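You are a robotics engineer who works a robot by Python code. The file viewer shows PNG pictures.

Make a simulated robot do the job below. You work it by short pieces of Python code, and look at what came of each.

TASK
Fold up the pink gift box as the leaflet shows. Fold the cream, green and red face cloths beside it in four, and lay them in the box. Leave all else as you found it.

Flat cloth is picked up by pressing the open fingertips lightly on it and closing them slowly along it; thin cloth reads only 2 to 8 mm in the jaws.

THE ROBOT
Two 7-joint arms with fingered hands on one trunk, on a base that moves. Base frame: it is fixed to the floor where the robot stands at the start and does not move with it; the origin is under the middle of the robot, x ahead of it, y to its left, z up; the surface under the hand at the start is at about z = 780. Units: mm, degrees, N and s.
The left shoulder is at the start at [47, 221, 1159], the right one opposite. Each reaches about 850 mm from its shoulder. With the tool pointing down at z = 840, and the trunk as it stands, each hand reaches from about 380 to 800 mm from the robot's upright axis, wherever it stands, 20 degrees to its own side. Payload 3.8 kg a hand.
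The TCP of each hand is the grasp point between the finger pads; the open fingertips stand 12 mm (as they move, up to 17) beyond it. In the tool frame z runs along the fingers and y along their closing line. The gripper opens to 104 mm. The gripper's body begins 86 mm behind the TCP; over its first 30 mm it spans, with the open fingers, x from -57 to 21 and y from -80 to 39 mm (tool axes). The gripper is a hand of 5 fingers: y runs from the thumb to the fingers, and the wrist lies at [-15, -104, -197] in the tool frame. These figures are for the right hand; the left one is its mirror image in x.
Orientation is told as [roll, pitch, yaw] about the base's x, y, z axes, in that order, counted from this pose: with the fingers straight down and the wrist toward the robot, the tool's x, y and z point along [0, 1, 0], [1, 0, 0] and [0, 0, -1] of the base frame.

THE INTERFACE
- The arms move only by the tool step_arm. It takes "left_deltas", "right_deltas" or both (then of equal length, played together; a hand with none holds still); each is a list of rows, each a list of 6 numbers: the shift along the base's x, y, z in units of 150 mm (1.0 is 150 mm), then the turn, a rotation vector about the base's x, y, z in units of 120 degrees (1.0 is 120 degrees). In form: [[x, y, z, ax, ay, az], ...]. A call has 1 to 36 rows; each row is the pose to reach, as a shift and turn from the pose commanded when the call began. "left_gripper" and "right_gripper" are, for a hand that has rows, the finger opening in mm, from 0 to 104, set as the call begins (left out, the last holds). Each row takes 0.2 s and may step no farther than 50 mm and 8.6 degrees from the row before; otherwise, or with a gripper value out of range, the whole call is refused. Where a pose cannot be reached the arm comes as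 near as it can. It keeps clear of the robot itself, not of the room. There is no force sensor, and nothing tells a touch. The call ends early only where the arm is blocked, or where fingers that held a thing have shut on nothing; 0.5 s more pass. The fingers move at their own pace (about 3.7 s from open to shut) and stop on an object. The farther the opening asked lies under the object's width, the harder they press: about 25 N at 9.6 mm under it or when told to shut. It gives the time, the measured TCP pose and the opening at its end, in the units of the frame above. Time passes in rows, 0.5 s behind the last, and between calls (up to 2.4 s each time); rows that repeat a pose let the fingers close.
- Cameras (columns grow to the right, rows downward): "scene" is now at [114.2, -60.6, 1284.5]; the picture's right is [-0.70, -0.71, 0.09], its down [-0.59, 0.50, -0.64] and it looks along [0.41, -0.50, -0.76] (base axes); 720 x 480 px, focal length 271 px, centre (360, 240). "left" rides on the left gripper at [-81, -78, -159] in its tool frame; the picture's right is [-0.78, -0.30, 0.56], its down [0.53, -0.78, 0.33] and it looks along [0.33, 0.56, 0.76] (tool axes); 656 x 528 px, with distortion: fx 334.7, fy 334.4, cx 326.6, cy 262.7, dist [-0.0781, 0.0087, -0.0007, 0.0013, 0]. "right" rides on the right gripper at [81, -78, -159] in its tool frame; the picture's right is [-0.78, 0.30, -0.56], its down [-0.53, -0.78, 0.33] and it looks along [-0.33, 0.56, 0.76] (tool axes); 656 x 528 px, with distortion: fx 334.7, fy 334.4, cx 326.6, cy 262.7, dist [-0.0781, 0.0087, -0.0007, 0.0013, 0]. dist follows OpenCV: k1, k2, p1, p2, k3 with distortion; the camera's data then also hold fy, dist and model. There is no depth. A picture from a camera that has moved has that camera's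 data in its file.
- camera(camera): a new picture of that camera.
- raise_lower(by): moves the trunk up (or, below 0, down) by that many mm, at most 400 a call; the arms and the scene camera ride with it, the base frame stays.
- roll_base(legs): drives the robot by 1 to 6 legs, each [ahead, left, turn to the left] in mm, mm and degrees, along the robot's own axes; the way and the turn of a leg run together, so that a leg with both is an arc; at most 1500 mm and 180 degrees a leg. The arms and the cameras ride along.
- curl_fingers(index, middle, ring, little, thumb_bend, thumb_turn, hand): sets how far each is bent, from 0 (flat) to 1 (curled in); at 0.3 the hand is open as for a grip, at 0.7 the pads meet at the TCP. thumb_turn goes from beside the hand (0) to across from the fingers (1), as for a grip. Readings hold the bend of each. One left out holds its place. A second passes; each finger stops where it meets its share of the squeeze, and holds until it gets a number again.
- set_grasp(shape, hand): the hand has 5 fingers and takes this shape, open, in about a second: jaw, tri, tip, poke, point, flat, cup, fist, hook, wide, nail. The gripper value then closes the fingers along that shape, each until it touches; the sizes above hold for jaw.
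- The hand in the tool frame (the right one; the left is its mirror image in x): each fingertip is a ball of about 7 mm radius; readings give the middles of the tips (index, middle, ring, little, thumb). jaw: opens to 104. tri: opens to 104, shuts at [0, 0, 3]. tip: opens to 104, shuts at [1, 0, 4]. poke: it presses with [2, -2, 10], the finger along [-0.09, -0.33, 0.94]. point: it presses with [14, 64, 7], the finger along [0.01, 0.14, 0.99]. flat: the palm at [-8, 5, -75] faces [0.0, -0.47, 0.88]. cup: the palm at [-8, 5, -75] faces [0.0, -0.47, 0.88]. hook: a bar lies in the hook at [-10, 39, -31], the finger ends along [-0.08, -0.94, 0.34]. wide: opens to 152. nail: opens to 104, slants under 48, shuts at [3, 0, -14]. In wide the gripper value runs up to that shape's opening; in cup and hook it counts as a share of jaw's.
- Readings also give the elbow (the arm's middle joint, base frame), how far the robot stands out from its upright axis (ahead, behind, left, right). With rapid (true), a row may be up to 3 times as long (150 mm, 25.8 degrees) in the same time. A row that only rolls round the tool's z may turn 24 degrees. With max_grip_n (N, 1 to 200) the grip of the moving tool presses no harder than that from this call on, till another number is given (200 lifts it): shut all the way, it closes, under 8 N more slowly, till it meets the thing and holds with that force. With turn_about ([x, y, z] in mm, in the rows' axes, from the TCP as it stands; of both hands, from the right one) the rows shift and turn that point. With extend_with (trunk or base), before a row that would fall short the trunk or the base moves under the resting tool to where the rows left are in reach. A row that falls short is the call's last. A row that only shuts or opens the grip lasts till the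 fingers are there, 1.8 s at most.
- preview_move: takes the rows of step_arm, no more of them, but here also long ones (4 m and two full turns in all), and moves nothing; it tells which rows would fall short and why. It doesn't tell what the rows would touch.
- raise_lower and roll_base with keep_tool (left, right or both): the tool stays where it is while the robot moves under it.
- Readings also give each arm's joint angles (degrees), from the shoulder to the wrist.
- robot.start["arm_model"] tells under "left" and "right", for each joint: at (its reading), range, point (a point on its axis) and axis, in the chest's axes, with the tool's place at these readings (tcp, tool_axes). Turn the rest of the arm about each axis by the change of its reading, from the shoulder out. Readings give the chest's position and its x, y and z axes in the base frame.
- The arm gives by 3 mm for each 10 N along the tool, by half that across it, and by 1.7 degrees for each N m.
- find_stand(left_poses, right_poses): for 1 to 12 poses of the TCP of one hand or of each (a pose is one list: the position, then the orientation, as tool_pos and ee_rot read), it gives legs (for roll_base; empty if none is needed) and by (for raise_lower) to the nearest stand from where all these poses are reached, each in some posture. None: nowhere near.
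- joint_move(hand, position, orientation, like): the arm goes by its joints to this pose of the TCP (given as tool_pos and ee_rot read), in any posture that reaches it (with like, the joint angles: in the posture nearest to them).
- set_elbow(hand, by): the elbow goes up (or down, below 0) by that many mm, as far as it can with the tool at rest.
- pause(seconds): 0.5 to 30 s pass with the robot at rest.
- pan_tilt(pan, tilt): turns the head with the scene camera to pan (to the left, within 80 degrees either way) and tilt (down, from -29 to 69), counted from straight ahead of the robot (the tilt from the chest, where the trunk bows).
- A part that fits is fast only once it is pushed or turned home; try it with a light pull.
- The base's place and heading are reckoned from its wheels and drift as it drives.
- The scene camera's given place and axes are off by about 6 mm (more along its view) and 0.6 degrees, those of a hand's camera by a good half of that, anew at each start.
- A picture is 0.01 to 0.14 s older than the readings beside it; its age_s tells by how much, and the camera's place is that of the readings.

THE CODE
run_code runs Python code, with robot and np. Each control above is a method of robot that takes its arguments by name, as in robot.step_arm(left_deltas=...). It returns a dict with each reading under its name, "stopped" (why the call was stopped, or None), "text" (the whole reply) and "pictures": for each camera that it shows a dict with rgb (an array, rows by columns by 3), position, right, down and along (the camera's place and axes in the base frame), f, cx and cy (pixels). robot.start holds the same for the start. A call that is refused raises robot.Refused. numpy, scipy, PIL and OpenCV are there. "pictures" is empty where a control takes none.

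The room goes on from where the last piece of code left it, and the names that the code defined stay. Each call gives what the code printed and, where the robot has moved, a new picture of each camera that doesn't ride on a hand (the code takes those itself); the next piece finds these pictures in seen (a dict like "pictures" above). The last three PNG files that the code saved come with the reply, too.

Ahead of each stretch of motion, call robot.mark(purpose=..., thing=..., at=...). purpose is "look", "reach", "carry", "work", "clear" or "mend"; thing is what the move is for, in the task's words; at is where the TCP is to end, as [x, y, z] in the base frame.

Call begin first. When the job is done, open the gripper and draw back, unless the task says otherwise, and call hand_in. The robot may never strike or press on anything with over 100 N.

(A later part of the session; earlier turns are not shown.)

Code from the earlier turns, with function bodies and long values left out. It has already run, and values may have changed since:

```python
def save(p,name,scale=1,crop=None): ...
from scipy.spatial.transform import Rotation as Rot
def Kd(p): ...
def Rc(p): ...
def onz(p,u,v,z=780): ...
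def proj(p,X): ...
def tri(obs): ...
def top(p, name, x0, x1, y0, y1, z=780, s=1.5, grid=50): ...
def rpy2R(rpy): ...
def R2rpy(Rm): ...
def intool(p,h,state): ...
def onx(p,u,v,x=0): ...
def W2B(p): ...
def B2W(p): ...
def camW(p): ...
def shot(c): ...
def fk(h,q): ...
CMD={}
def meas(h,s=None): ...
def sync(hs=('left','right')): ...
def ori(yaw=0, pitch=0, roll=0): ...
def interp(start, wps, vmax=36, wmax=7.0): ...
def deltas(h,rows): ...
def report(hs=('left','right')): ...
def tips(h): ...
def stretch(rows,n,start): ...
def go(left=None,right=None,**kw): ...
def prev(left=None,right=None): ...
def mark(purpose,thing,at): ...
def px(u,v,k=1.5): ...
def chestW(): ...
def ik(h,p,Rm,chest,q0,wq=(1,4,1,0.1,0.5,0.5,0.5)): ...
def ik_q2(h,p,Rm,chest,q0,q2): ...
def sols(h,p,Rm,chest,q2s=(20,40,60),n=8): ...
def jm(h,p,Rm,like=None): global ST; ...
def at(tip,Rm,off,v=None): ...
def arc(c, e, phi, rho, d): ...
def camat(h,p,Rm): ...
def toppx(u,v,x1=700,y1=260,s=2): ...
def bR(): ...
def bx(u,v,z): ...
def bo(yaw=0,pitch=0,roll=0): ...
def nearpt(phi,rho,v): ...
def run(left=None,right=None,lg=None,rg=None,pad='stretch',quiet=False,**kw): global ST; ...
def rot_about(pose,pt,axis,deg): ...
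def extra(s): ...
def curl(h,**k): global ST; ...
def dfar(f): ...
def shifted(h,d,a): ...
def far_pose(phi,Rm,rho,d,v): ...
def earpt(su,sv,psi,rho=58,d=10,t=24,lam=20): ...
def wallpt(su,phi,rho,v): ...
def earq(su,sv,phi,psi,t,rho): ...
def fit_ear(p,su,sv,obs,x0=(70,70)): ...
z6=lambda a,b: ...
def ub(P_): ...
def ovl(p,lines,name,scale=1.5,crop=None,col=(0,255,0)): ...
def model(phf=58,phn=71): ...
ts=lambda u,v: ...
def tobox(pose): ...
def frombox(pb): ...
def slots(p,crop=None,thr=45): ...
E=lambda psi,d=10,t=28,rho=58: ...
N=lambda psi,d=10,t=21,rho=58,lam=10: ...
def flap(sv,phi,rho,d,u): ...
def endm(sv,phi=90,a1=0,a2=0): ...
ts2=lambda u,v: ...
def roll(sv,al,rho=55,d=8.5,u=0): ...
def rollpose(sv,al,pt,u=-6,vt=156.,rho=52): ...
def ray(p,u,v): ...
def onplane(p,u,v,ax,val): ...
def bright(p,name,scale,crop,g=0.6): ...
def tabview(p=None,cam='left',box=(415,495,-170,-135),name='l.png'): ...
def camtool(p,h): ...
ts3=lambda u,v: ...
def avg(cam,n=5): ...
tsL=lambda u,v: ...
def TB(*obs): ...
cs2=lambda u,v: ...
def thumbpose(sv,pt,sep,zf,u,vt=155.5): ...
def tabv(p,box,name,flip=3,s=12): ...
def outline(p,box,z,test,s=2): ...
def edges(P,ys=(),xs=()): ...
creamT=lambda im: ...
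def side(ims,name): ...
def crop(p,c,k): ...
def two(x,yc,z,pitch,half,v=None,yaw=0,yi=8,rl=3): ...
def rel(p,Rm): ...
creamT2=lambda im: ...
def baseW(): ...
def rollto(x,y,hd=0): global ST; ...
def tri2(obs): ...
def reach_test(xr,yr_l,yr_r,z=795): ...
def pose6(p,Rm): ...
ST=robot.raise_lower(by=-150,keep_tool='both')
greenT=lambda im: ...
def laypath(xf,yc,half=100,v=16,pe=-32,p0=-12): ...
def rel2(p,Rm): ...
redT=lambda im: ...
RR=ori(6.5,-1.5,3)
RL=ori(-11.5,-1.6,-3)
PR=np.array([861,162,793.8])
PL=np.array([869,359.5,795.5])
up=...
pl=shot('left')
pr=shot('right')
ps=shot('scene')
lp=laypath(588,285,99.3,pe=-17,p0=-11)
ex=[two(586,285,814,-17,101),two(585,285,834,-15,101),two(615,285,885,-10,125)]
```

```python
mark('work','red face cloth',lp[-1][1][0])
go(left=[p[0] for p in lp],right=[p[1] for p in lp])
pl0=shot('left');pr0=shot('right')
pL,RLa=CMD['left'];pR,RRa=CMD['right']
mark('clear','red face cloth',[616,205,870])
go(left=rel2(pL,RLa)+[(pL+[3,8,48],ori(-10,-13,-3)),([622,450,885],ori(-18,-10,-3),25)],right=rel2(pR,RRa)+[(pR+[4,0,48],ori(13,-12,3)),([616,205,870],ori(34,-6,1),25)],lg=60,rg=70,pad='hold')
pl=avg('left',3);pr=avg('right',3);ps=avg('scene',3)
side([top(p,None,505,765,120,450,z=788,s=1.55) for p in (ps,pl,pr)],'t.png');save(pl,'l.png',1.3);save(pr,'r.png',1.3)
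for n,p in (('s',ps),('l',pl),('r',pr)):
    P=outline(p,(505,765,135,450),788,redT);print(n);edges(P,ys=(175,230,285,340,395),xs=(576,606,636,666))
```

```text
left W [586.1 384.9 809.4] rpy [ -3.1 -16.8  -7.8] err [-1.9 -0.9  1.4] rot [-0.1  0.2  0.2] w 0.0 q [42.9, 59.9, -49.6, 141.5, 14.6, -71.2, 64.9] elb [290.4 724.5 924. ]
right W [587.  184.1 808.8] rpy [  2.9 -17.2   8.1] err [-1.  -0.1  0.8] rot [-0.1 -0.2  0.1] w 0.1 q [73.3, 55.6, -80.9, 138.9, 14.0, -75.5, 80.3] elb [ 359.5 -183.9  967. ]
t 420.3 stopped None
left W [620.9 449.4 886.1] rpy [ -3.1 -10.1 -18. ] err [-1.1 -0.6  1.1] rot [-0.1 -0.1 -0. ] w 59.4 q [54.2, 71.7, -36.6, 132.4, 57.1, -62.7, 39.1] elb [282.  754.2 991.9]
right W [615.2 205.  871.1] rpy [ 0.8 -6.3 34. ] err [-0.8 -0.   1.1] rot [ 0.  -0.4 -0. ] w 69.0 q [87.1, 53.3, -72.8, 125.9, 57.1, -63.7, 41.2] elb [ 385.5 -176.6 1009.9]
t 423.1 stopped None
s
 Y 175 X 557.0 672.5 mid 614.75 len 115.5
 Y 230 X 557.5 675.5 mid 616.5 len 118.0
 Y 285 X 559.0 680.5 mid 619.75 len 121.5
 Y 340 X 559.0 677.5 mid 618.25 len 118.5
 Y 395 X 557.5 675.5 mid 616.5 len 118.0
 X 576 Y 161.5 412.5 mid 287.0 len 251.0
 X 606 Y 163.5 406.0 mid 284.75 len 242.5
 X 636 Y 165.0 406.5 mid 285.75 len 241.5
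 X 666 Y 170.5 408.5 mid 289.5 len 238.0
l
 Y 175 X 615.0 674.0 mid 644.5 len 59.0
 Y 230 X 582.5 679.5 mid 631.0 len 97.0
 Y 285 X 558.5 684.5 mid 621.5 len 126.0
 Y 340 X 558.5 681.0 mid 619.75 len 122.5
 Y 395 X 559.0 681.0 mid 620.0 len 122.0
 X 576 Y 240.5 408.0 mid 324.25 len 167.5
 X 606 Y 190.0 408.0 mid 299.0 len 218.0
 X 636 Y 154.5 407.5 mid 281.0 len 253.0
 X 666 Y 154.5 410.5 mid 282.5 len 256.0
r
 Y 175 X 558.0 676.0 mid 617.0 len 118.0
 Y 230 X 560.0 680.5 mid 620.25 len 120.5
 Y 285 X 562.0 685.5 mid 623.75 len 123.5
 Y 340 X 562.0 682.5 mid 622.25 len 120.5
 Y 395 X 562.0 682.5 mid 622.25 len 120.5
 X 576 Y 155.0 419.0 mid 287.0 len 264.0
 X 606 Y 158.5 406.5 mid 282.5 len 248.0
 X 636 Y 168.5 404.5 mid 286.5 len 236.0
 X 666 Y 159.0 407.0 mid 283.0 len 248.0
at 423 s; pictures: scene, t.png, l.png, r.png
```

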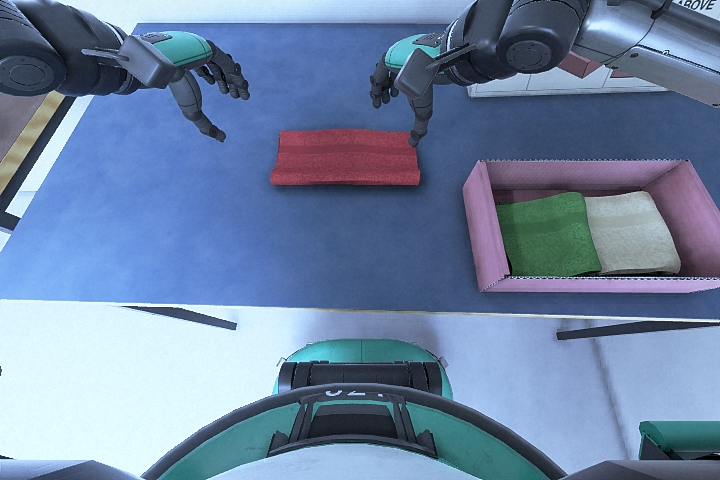

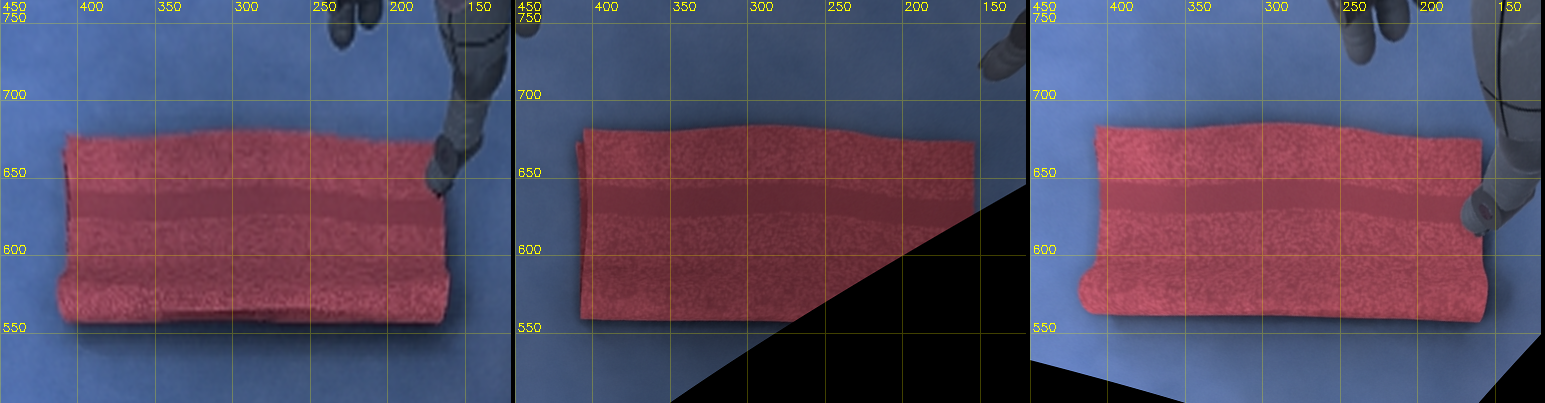

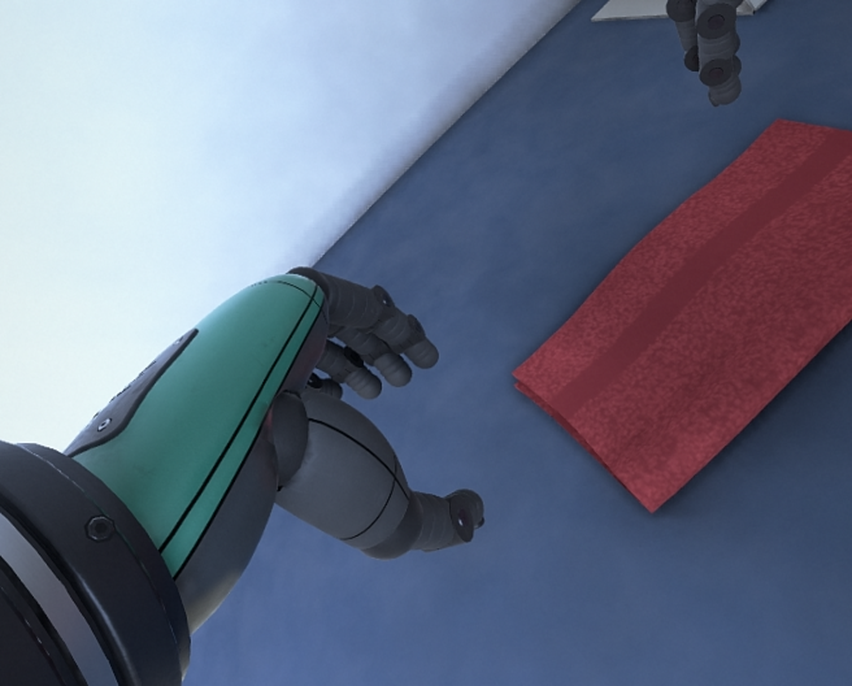

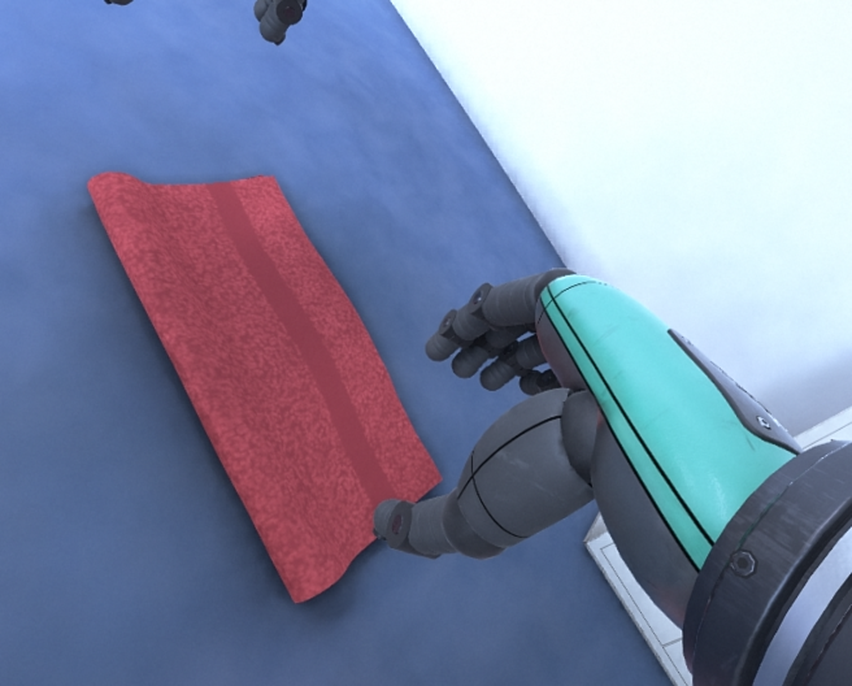

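```python
RR=ori(89,-1.1,0);PR=np.array([613.5,281.5,795.])
mark('reach','red face cloth',PR)
go(right=[(PR+[0,-6,47],RR),(PR+[0,0,16],RR,16),(PR+[0,0,6],RR,5),(PR,RR,3)])
print(tips('right'))
pl=avg('left',2);pr=avg('right',2);ps=avg('scene',2)
side([top(p,None,505,765,120,450,z=788,s=1.55) for p in (ps,pl,pr)],'t.png')
```

```text
right W [613.3 281.3 797.2] rpy [-0.2 -1.2 88.8] err [-0.2 -0.2  2.2] rot [ 0.1 -0.2 -0.2] w 69.2 q [84.4, 34.1, -76.6, 97.1, 93.5, -60.6, -32.9] elb [439.3 -99.5 978. ]
t 426.3 stopped None
[[608.  323.3 793.9]
 [625.6 323.1 794.2]
 [642.3 324.2 798.2]
 [656.8 325.  811.1]
 [612.1 238.  793.6]]
at 426 s; pictures: scene, t.png
```

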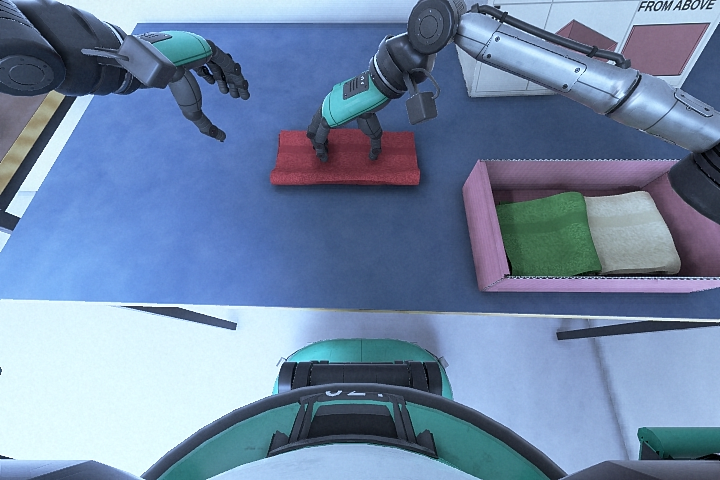

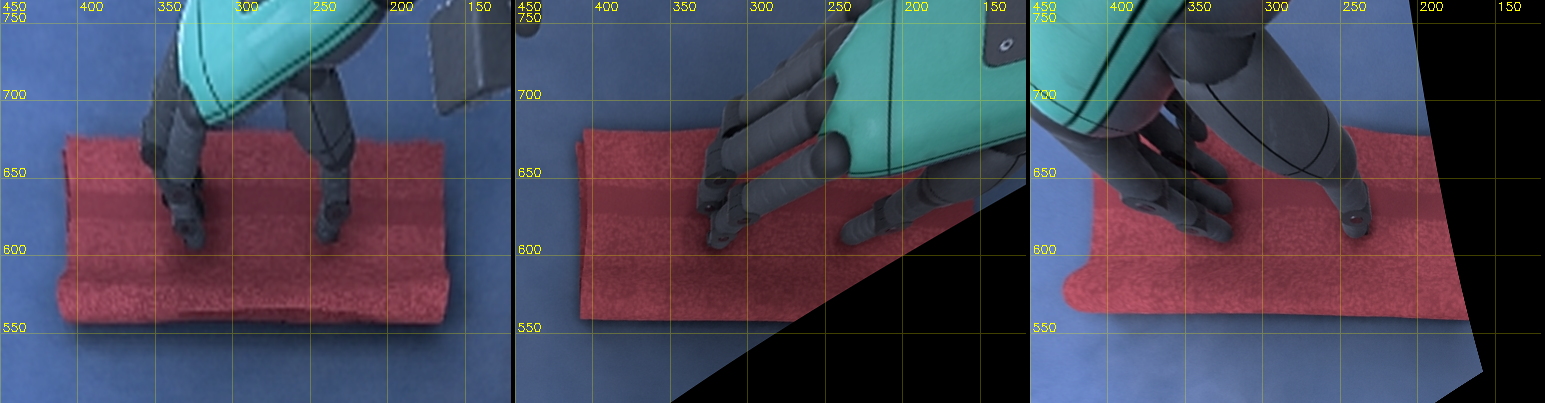

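```python
PR[2]=793.3
mark('work','red face cloth',PR)
run(right=[(PR,RR)]*12,rg=0,max_grip_n=15)
print(np.array(ST['right_fingertips']))
pl=shot('left');pr=shot('right');ps=avg('scene',2)
side([top(p,None,505,765,120,450,z=788,s=1.55) for p in (ps,pl,pr)],'t.png');save(pl,'l.png',2.6,(330,60,656,430));save(pr,'r.png',2.2,(90,130,450,528))
```

```text
right W [612.9 282.3 797.6] rpy [-0.3 -1.3 88.9] err [-0.6  0.8  4.3] rot [ 0.2 -0.3 -0.1] w 8.6 q [84.3, 34.1, -76.5, 97.2, 93.4, -60.5, -32.9] elb [439.3 -99.5 978. ]
t 429.1 stopped None
[[  5.9   5.5   5.1]
 [-10.9   5.7   3.8]
 [-28.3   0.5  -0.8]
 [-42.1   6.7 -12.4]
 [  0.2 -24.    3.2]]
at 430 s; pictures: scene, t.png, l.png, r.png
```

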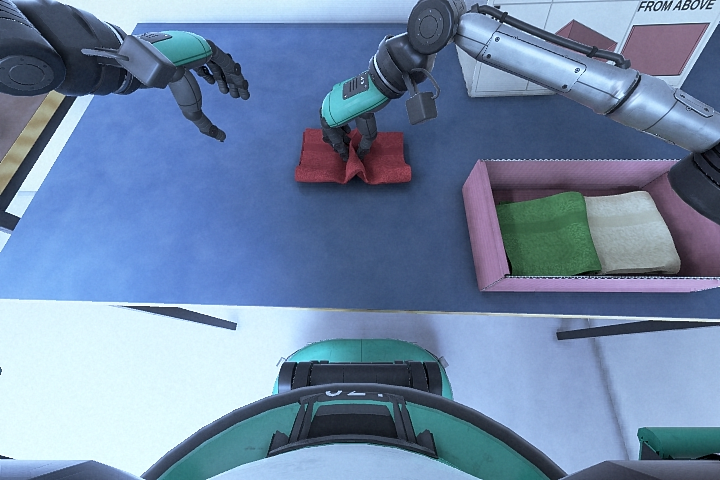

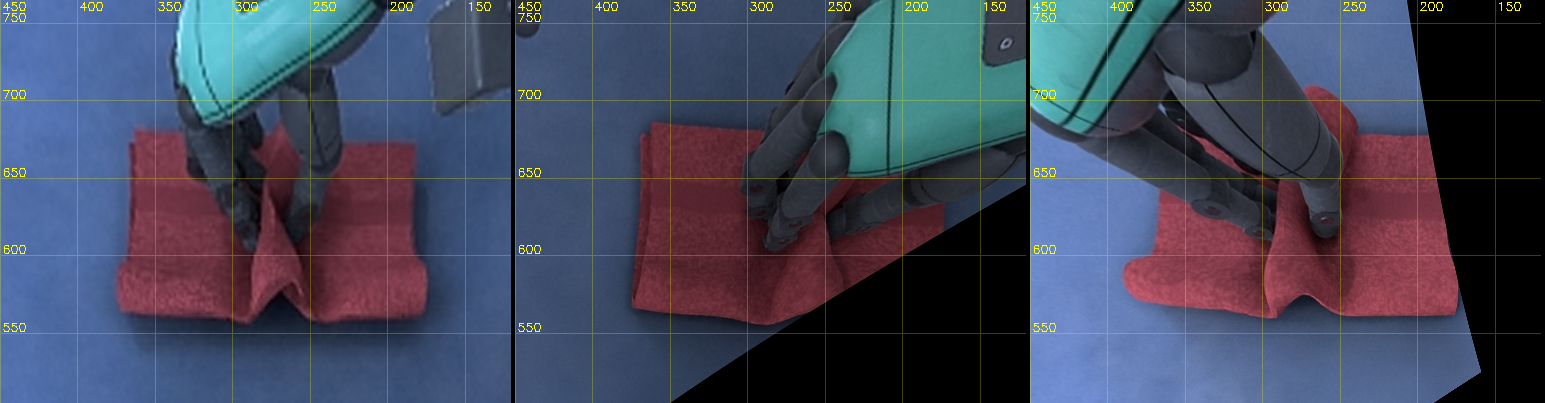

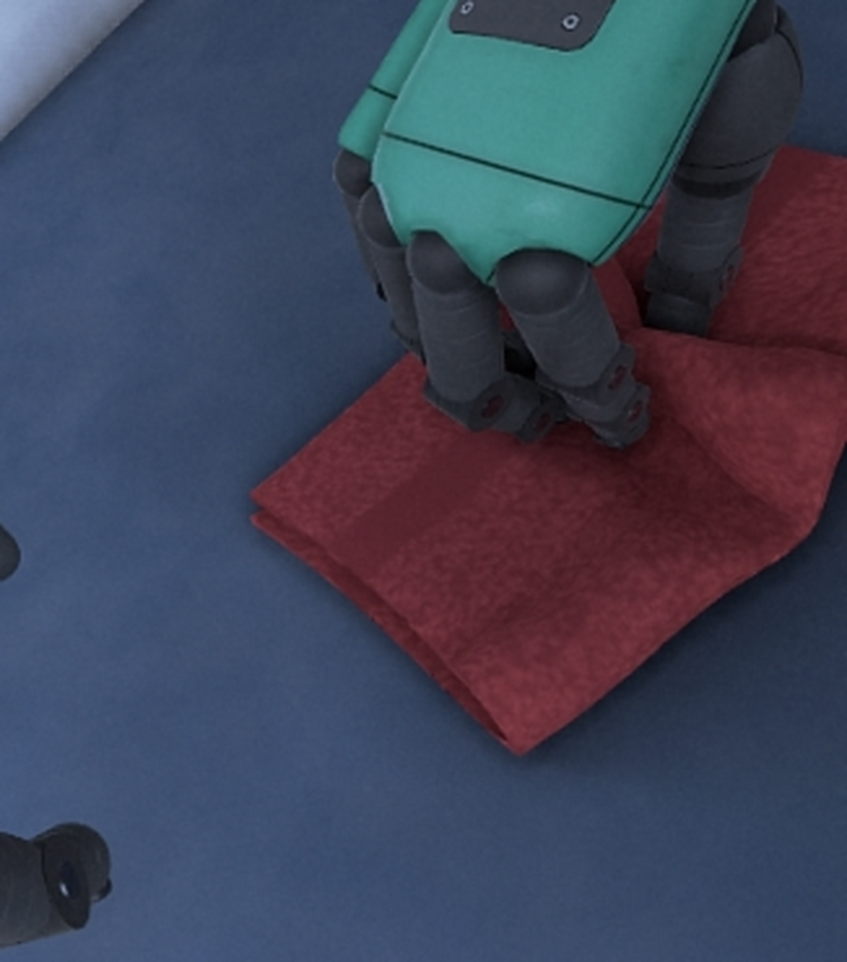

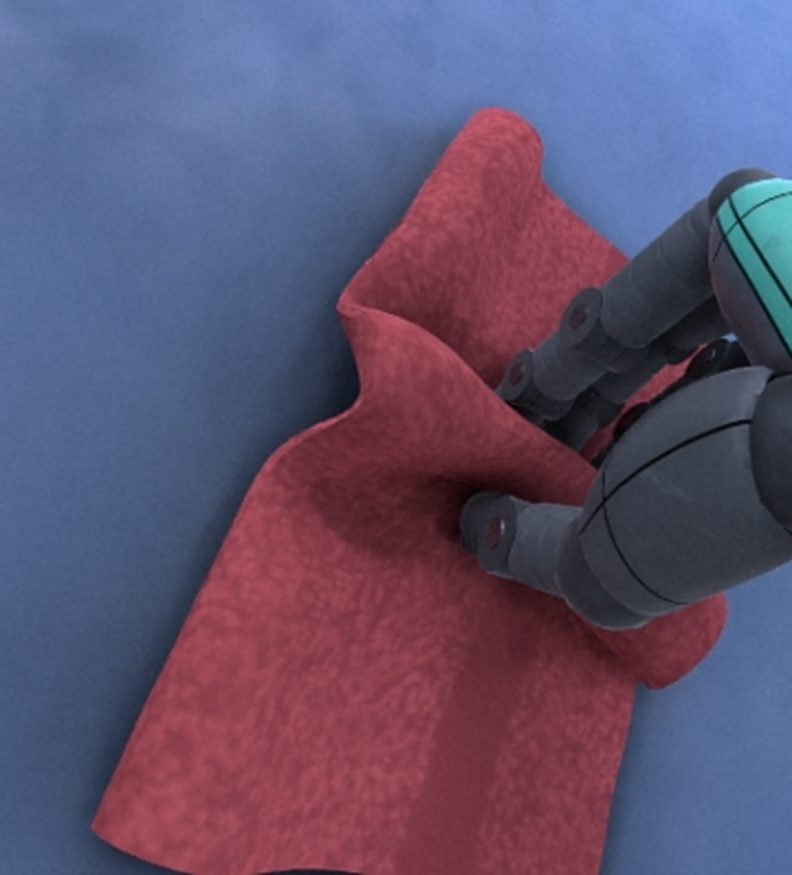

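```python
(bx0,by0),h0=baseW()
rel_ch=B2W([85.3,199.1,1226.1])-np.array([27.8,215.8,0]);print(rel_ch)
cRu=Rot.from_euler('y',3.9,degrees=True).as_matrix()
for bb in ((bx0,by0),(60,255)):
    chu=(rel_ch+[bb[0],bb[1],0],cRu);q=np.array(ST['right_joint angles']);print(bb)
    for p,Rm in [([613-bx0+bb[0],282,950],ori(89,-1)),([470,165,950],ori(93,-20)),([454,72,908],ori(96,-30)),([454,-15,868],ori(96,-30)),([454,-85,845],ori(94,-20)),([454,-95,900],ori(90,-15))]:
        q,e,el=ik('right',p,Rm,chu,q,wq=(1,1,1,.1,.5,.5,.5));print('  ',q,e,el)
```

```text
[  -7.4   -0.2 1226.1]
(np.float64(113.75637391218194), np.float64(265.588680847569))
   [ 77.6  28.9 -80.2  83.2 100.3 -60.1 -42.6] 0.0 [ 406.2  -71.1 1152.8]
   [ 67.5  70.3 -82.5 117.9 128.5 -46.1 -72.3] 0.0 [ 260.4 -220.6 1171.3]
   [  60.5   78.1  -86.1  104.8  152.4  -59.6 -107.4] 0.0 [ 221.4 -235.2 1176.4]
   [  57.6   78.1  -88.1   89.1  156.2  -71.7 -119.6] 0.0 [ 218.4 -235.1 1171.7]
   [  57.9   80.7  -88.2   84.1  149.2  -72.2 -119.6] 0.0 [ 208.3 -238.9 1179.6]
   [  61.8   89.7  -84.3   94.9  144.   -69.9 -108.1] 0.0 [ 174.  -247.3 1209.7]
(60, 255)
   [ 77.7  27.2 -80.4  82.3  99.7 -59.8 -41.8] 0.0 [ 355.7  -73.9 1152.4]
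   [ 67.9  61.  -79.5 105.9 128.4 -50.7 -72.2] 0.0 [ 244.5 -207.5 1155.4]
   [  60.4   68.5  -81.3   94.   150.1  -63.1 -103.3] 0.0 [ 206.5 -227.1 1153.5]
   [  57.6   68.5  -82.7   78.3  153.6  -75.1 -115.2] 0.0 [ 202.5 -227.2 1147.4]
   [  58.1   71.1  -82.9   73.6  146.3  -75.7 -115.5] 0.0 [ 193.5 -232.9 1155.2]
   [  62.1   79.8  -79.8   85.3  141.3  -72.5 -104. ] 0.0 [ 163.3 -248.3 1185.8]
at 430 s; pictures: none, as the robot has not moved
```

```python
mark('work','red face cloth',[613,282,947])
ST=robot.raise_lower(by=150);print(extra(ST),ST['stopped'],ST['chest position'],ST['trunk travel left (down, up)']);sync();report()
print(np.array(ST['right_fingertips']))
pl=shot('left');pr=shot('right');ps=avg('scene',3)
save(ps,'s.png',1.5);save(pr,'r.png',1.3)
top(ps,'t.png',330,640,-260,160,z=857,s=1.7)
```

```text
None [179.3, 217.0, 1226.8] [-298.0, 158.0]
left W [ 620.7  449.8 1034.7] rpy [ -3.2 -10.  -17.9] err [0. 0. 0.] rot [0. 0. 0.] w 59.4 q [40.2, 57.7, -31.3, 121.3, 52.5, -67.6, 29.5] elb [ 263.1  720.9 1102.8]
right W [612.6 281.3 942.9] rpy [ 0.1 -1.1 89. ] err [0. 0. 0.] rot [0. 0. 0.] w 0.0 q [58.8, 21.2, -53.9, 82.2, 79.7, -75.5, -43.2] elb [ 383.6  -42.8 1077. ]
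t 432.1 stopped None
[[  2.6   2.4   4.3]
 [-12.    1.4   4.5]
 [-28.3   0.5  -0.8]
 [-43.5   2.8 -12.3]
 [ -1.3 -17.5   3.5]]
at 433 s; pictures: scene, s.png, r.png, t.png
```

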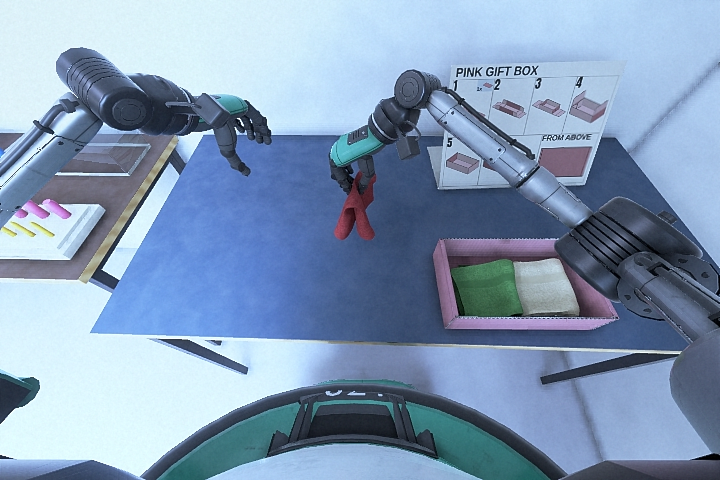

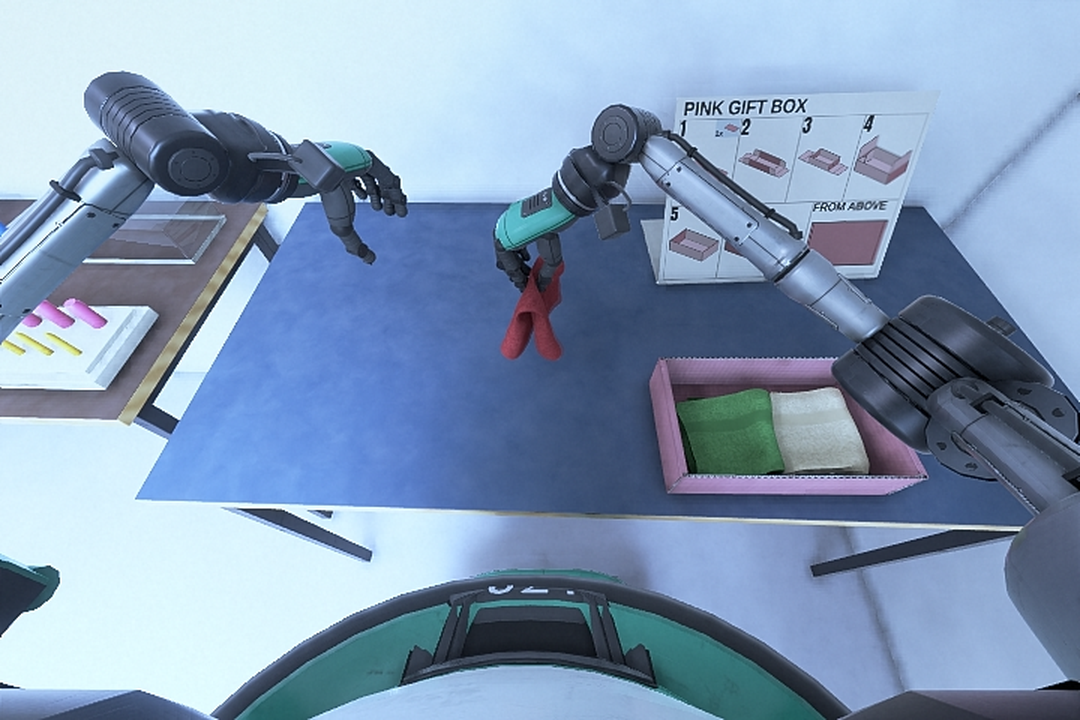

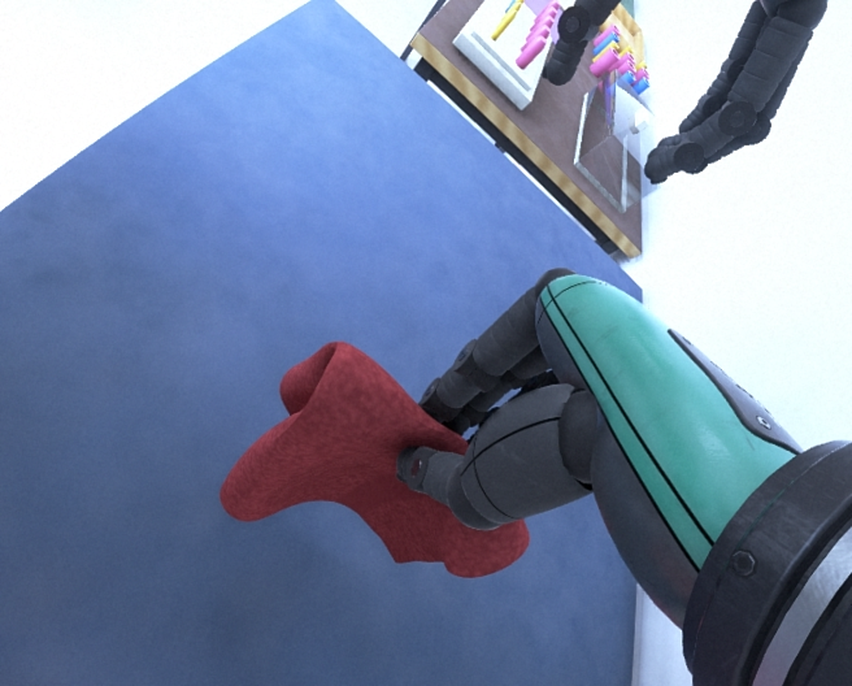

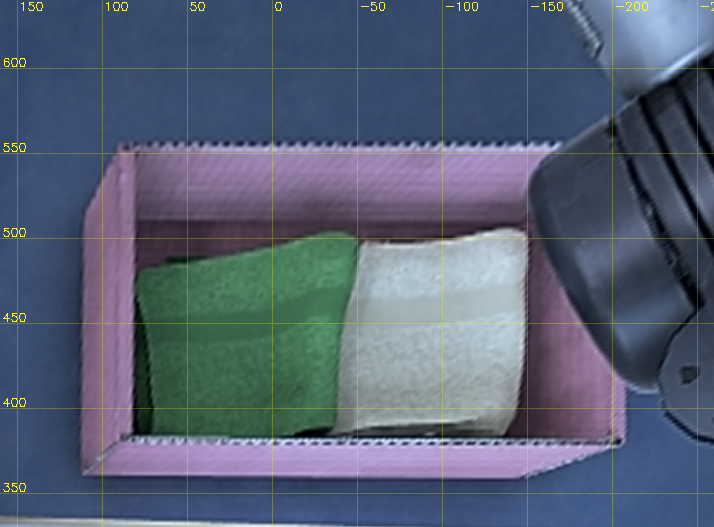

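```python
mark('carry','red face cloth',[453,-88,845])
go(right=[([530,225,948],ori(91,-11),32),([470,165,945],ori(93,-21),30),([453,108,926],ori(95,-27),22),([453,68,904],ori(96,-30),16),([453,44,888],ori(96,-30),15),([453,20,878],ori(96,-30),13)])
pl=shot('left');pr=shot('right');ps=avg('scene',3)
save(ps,'s.png',3.6,(400,180,660,360));bright(pr,'r.png',1.3,None,0.75);save(pl,'l.png',1.3)
```

```text
right W [453.5  19.8 878.4] rpy [ -0.3 -29.9  96.2] err [ 0.5 -0.2  0.4] rot [-0.1 -0.3  0.1] w 0.0 q [5.0, 63.7, -19.1, 95.6, 130.2, -77.7, -99.6] elb [ 174.6 -216.9 1087. ]
t 437.0 stopped None
at 438 s; pictures: scene, s.png, r.png, l.png
```

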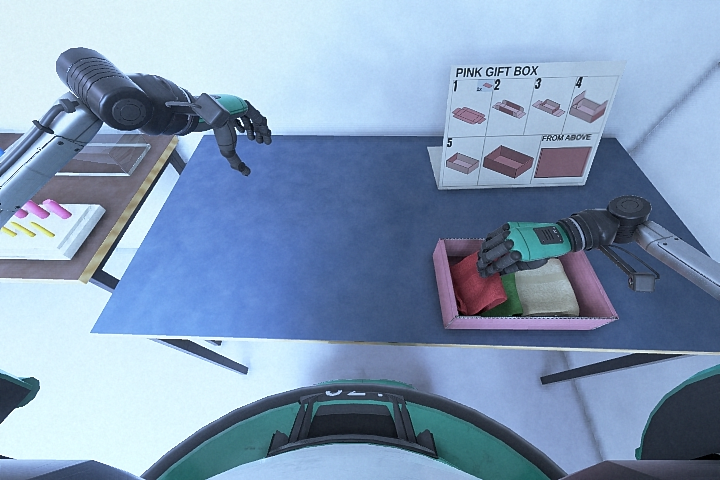

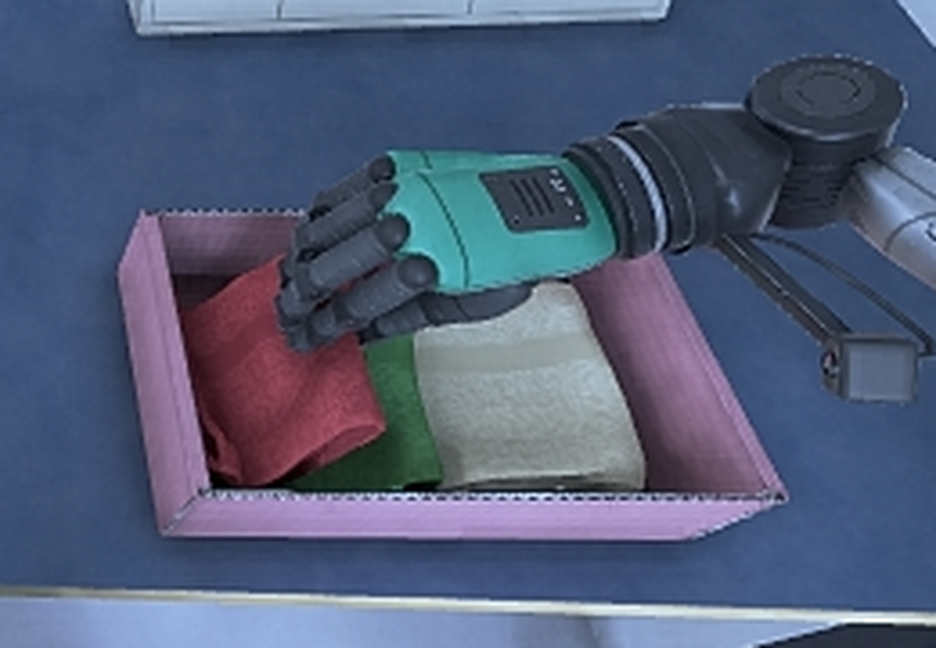

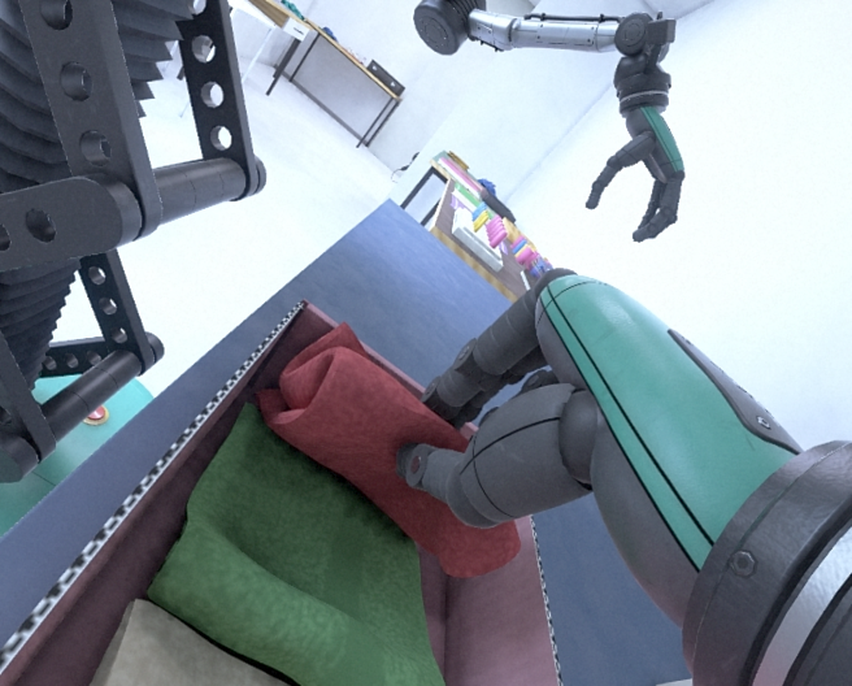

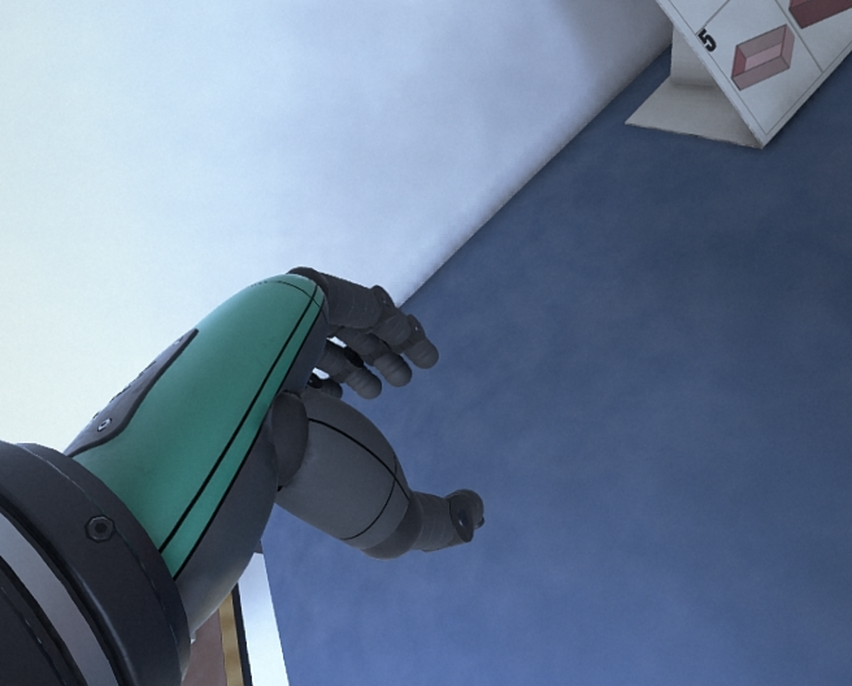

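```python
sc=lambda u,v:((u+.5)/3.6-.5+400,(v+.5)/3.6-.5+180)
print('green near corner',tri2([(pr,px(148,592,1.3)),(ps,sc(441,484))]))
print('cream tail near',tri2([(pr,px(133,601,1.3)),(ps,sc(441,487))]))
print('red tube top',tri2([(pr,px(347,323,1.3)),(ps,sc(240,480))]))
```

```text
green near corner (array([400.3, -59.5, 816.4]), [1.4, 0.3])
cream tail near (array([399. , -61.7, 812.1]), [4.1, 0.9])
red tube top (array([397. ,  70.2, 866.7]), [16.0, 6.2])
at 438 s; pictures: none, as the robot has not moved
```

```python
go(right=[([454,-15,869],ori(96,-30),13),([455,-50,858],ori(95,-27),13),([456,-88,846],ori(94,-20),13)])
pr=shot('right');ps=avg('scene',3)
save(ps,'s.png',3.6,(400,180,660,360));bright(pr,'r.png',1.3,None,0.75)
```

```text
right W [456.  -88.3 847.6] rpy [  0.1 -20.   93.8] err [ 0.  -0.3  1.6] rot [-0.   0.1 -0.2] w 0.0 q [4.7, 68.6, -18.2, 83.6, 127.1, -82.7, -107.1] elb [ 174.1 -227.8 1110.1]
t 440.0 stopped None
at 440 s; pictures: scene, s.png, r.png
```

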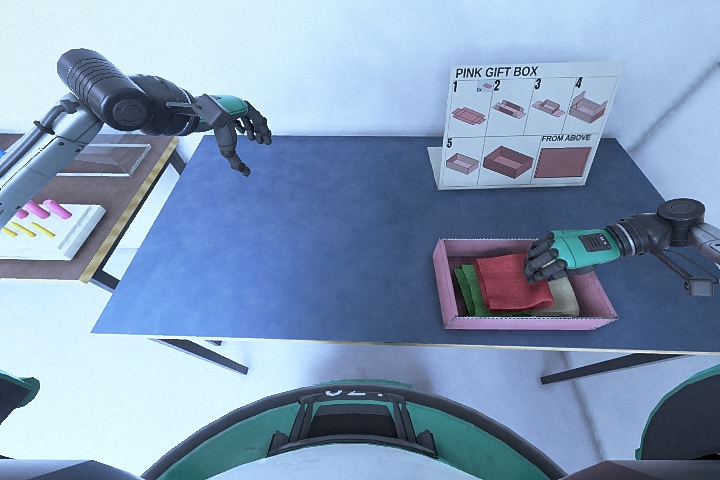

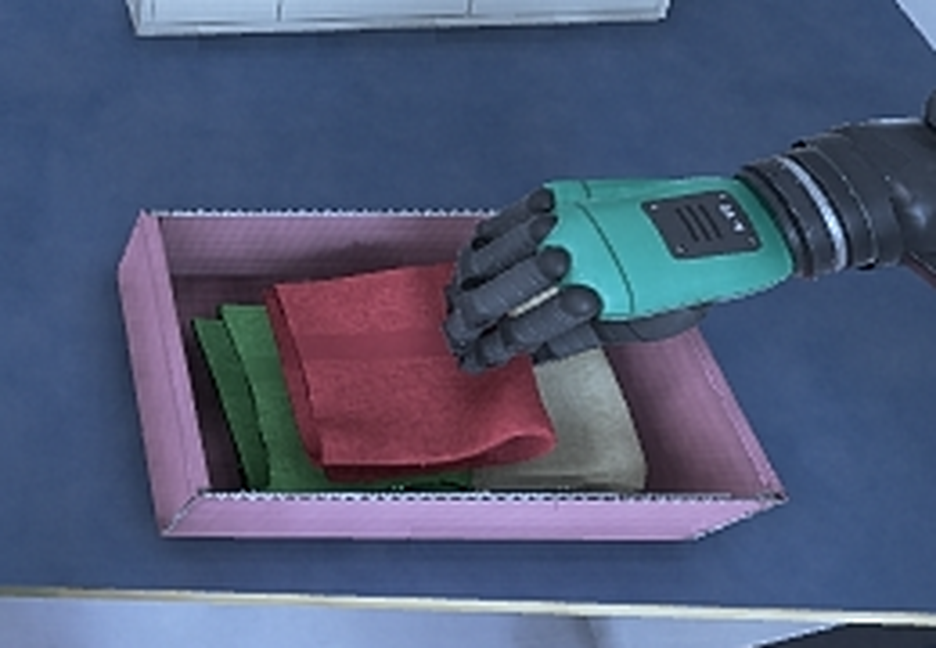

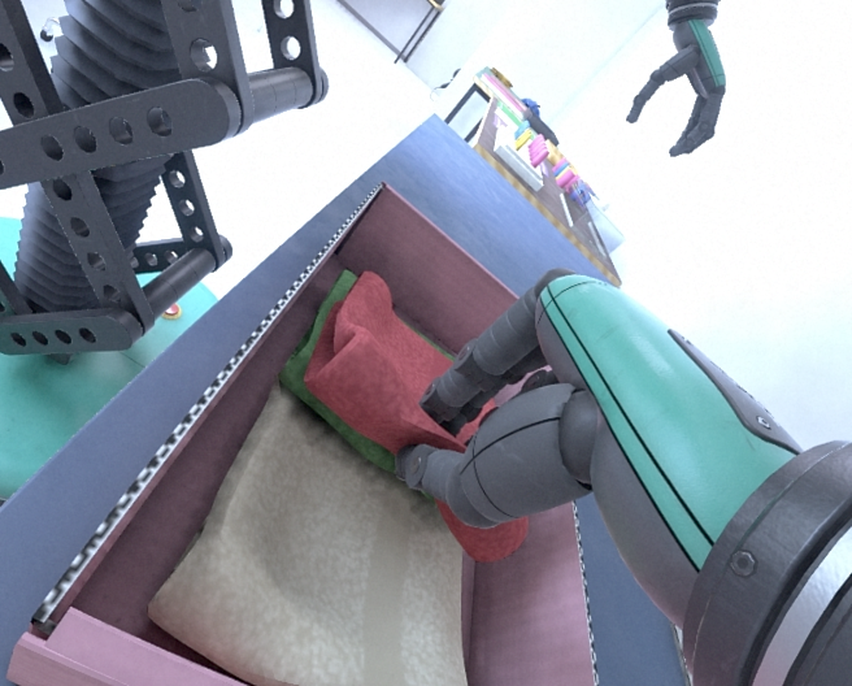

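```python
p0,Ra=CMD['right']
mark('clear','red face cloth',[490,-70,975])
go(right=[(p0+[0,0,1],Ra),(p0+[0,-1,3],Ra),(p0+[0,-2,6],Ra),(p0+[0,-6,10],Ra),(p0+[0,-12,20],Ra),(p0+[0,-14,45],ori(92,-17)),([490,-70,975],ori(62,-8),28)],rg=50)
pr=avg('right',3);ps=avg('scene',4);pl=avg('left',2)
save(ps,'s.png',4.5,(420,200,640,350));bright(pr,'r.png',1.6,None,0.85)
```

```text
right W [490.4 -69.5 976.9] rpy [-0.1 -8.  61.9] err [0.4 0.5 1.9] rot [-0.  -0.1 -0.1] w 49.7 q [8.8, 112.8, -30.9, 115.1, 158.2, -38.8, -86.7] elb [ 161.6 -234.7 1325.1]
t 442.7 stopped None
at 443 s; pictures: scene, s.png, r.png
```

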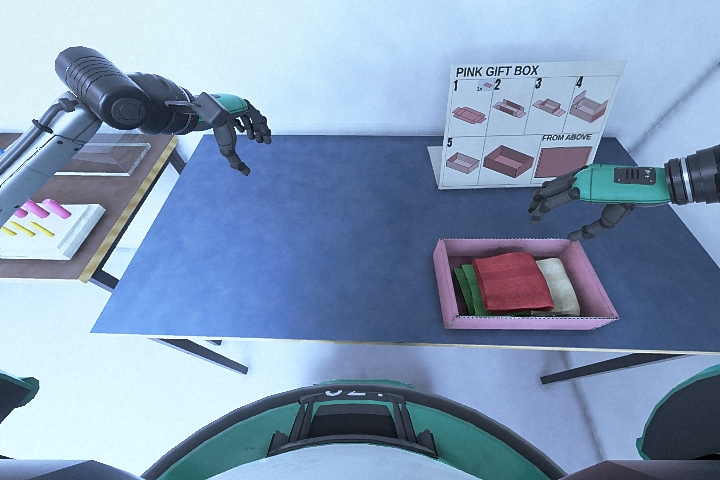

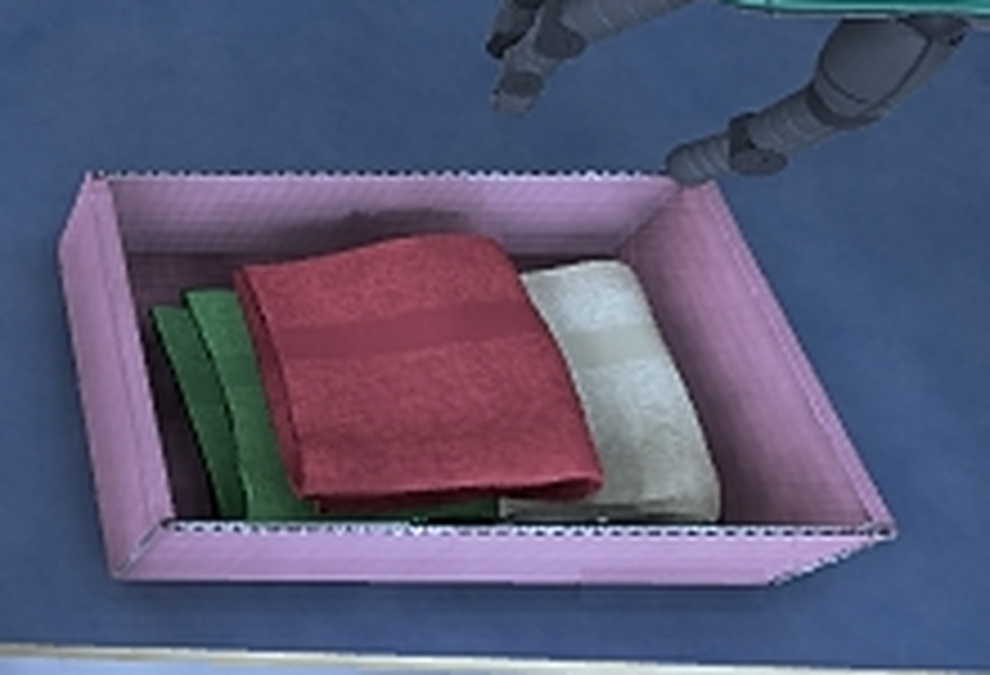

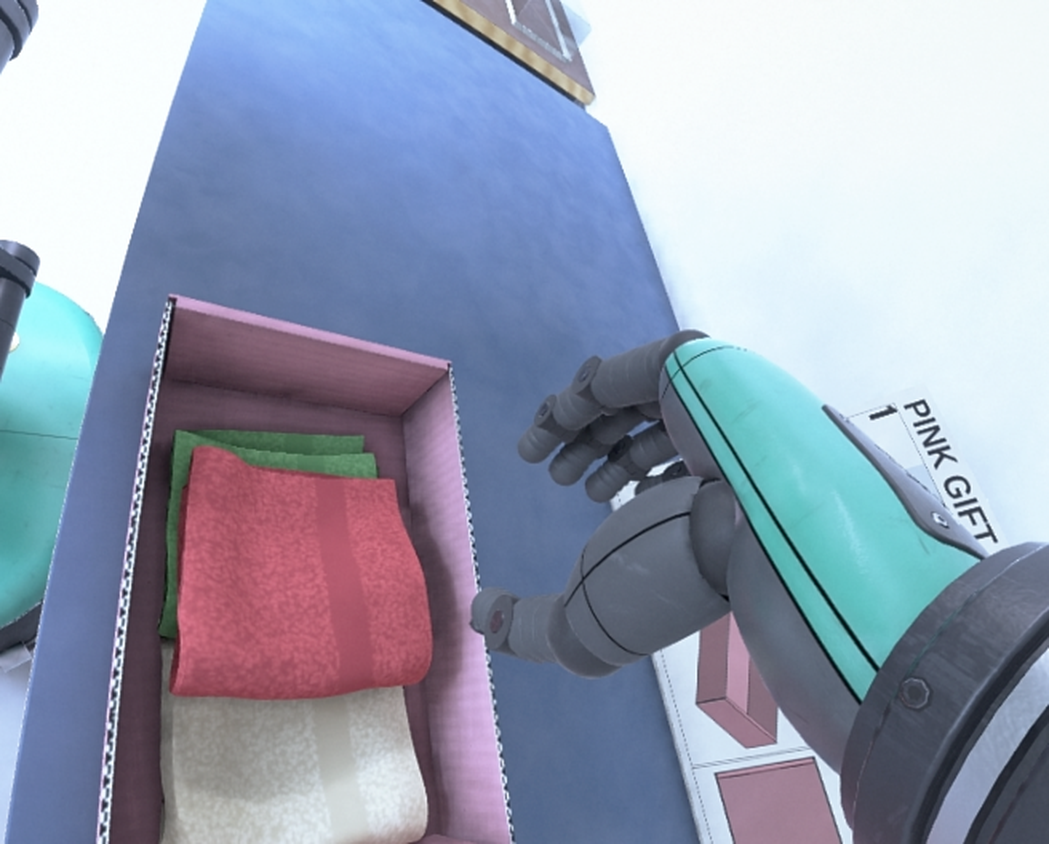

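```python
sc=lambda u,v:((u+.5)/4.5-.5+420,(v+.5)/4.5-.5+200)
for n,a,b in [('green lower corner',(364,436),(152,307)),('green top corner',(375,454),(184,292)),('red far left',(395,479),(244,267)),('red near left',(198,449),(302,490)),('red near right',(173,688),(601,487)),('red far crease',(430,645),(480,237)),('green near crease',(162,634),(497,512)),('rim far left',(452,362),(86,176)),('rim near left',(171,295),(163,524))]:
    print(n,tri2([(pr,px(*a,1.6)),(ps,sc(*b))]))
bright(pr,'r.png',4,(80,165,330,380),0.7)
side([top(p,None,360,570,-220,110,z=815,s=2.3) for p in (ps,pr)],'t.png')
```

```text
green lower corner (array([513.7,  49.4, 796.6]), [0.5, 0.3])
green top corner (array([519. ,  33.8, 802.1]), [0.8, 0.4])
red far left (array([523.5,   8.8, 819.7]), [0.6, 0.3])
red near left (array([406.5,  13.8, 828.1]), [1.4, 0.6])
red near right (array([ 400.9, -103.5,  846.1]), [2.5, 0.8])
red far crease (array([526.1, -97.8, 841.5]), [2.1, 0.9])
green near crease (array([399.6, -76.7, 814.6]), [4.5, 1.7])
rim far left (array([558.2,  88.6, 850.9]), [0.7, 0.4])
rim near left (array([382.5,  87.5, 856.9]), [0.6, 0.3])
at 443 s; pictures: r.png, t.png
```

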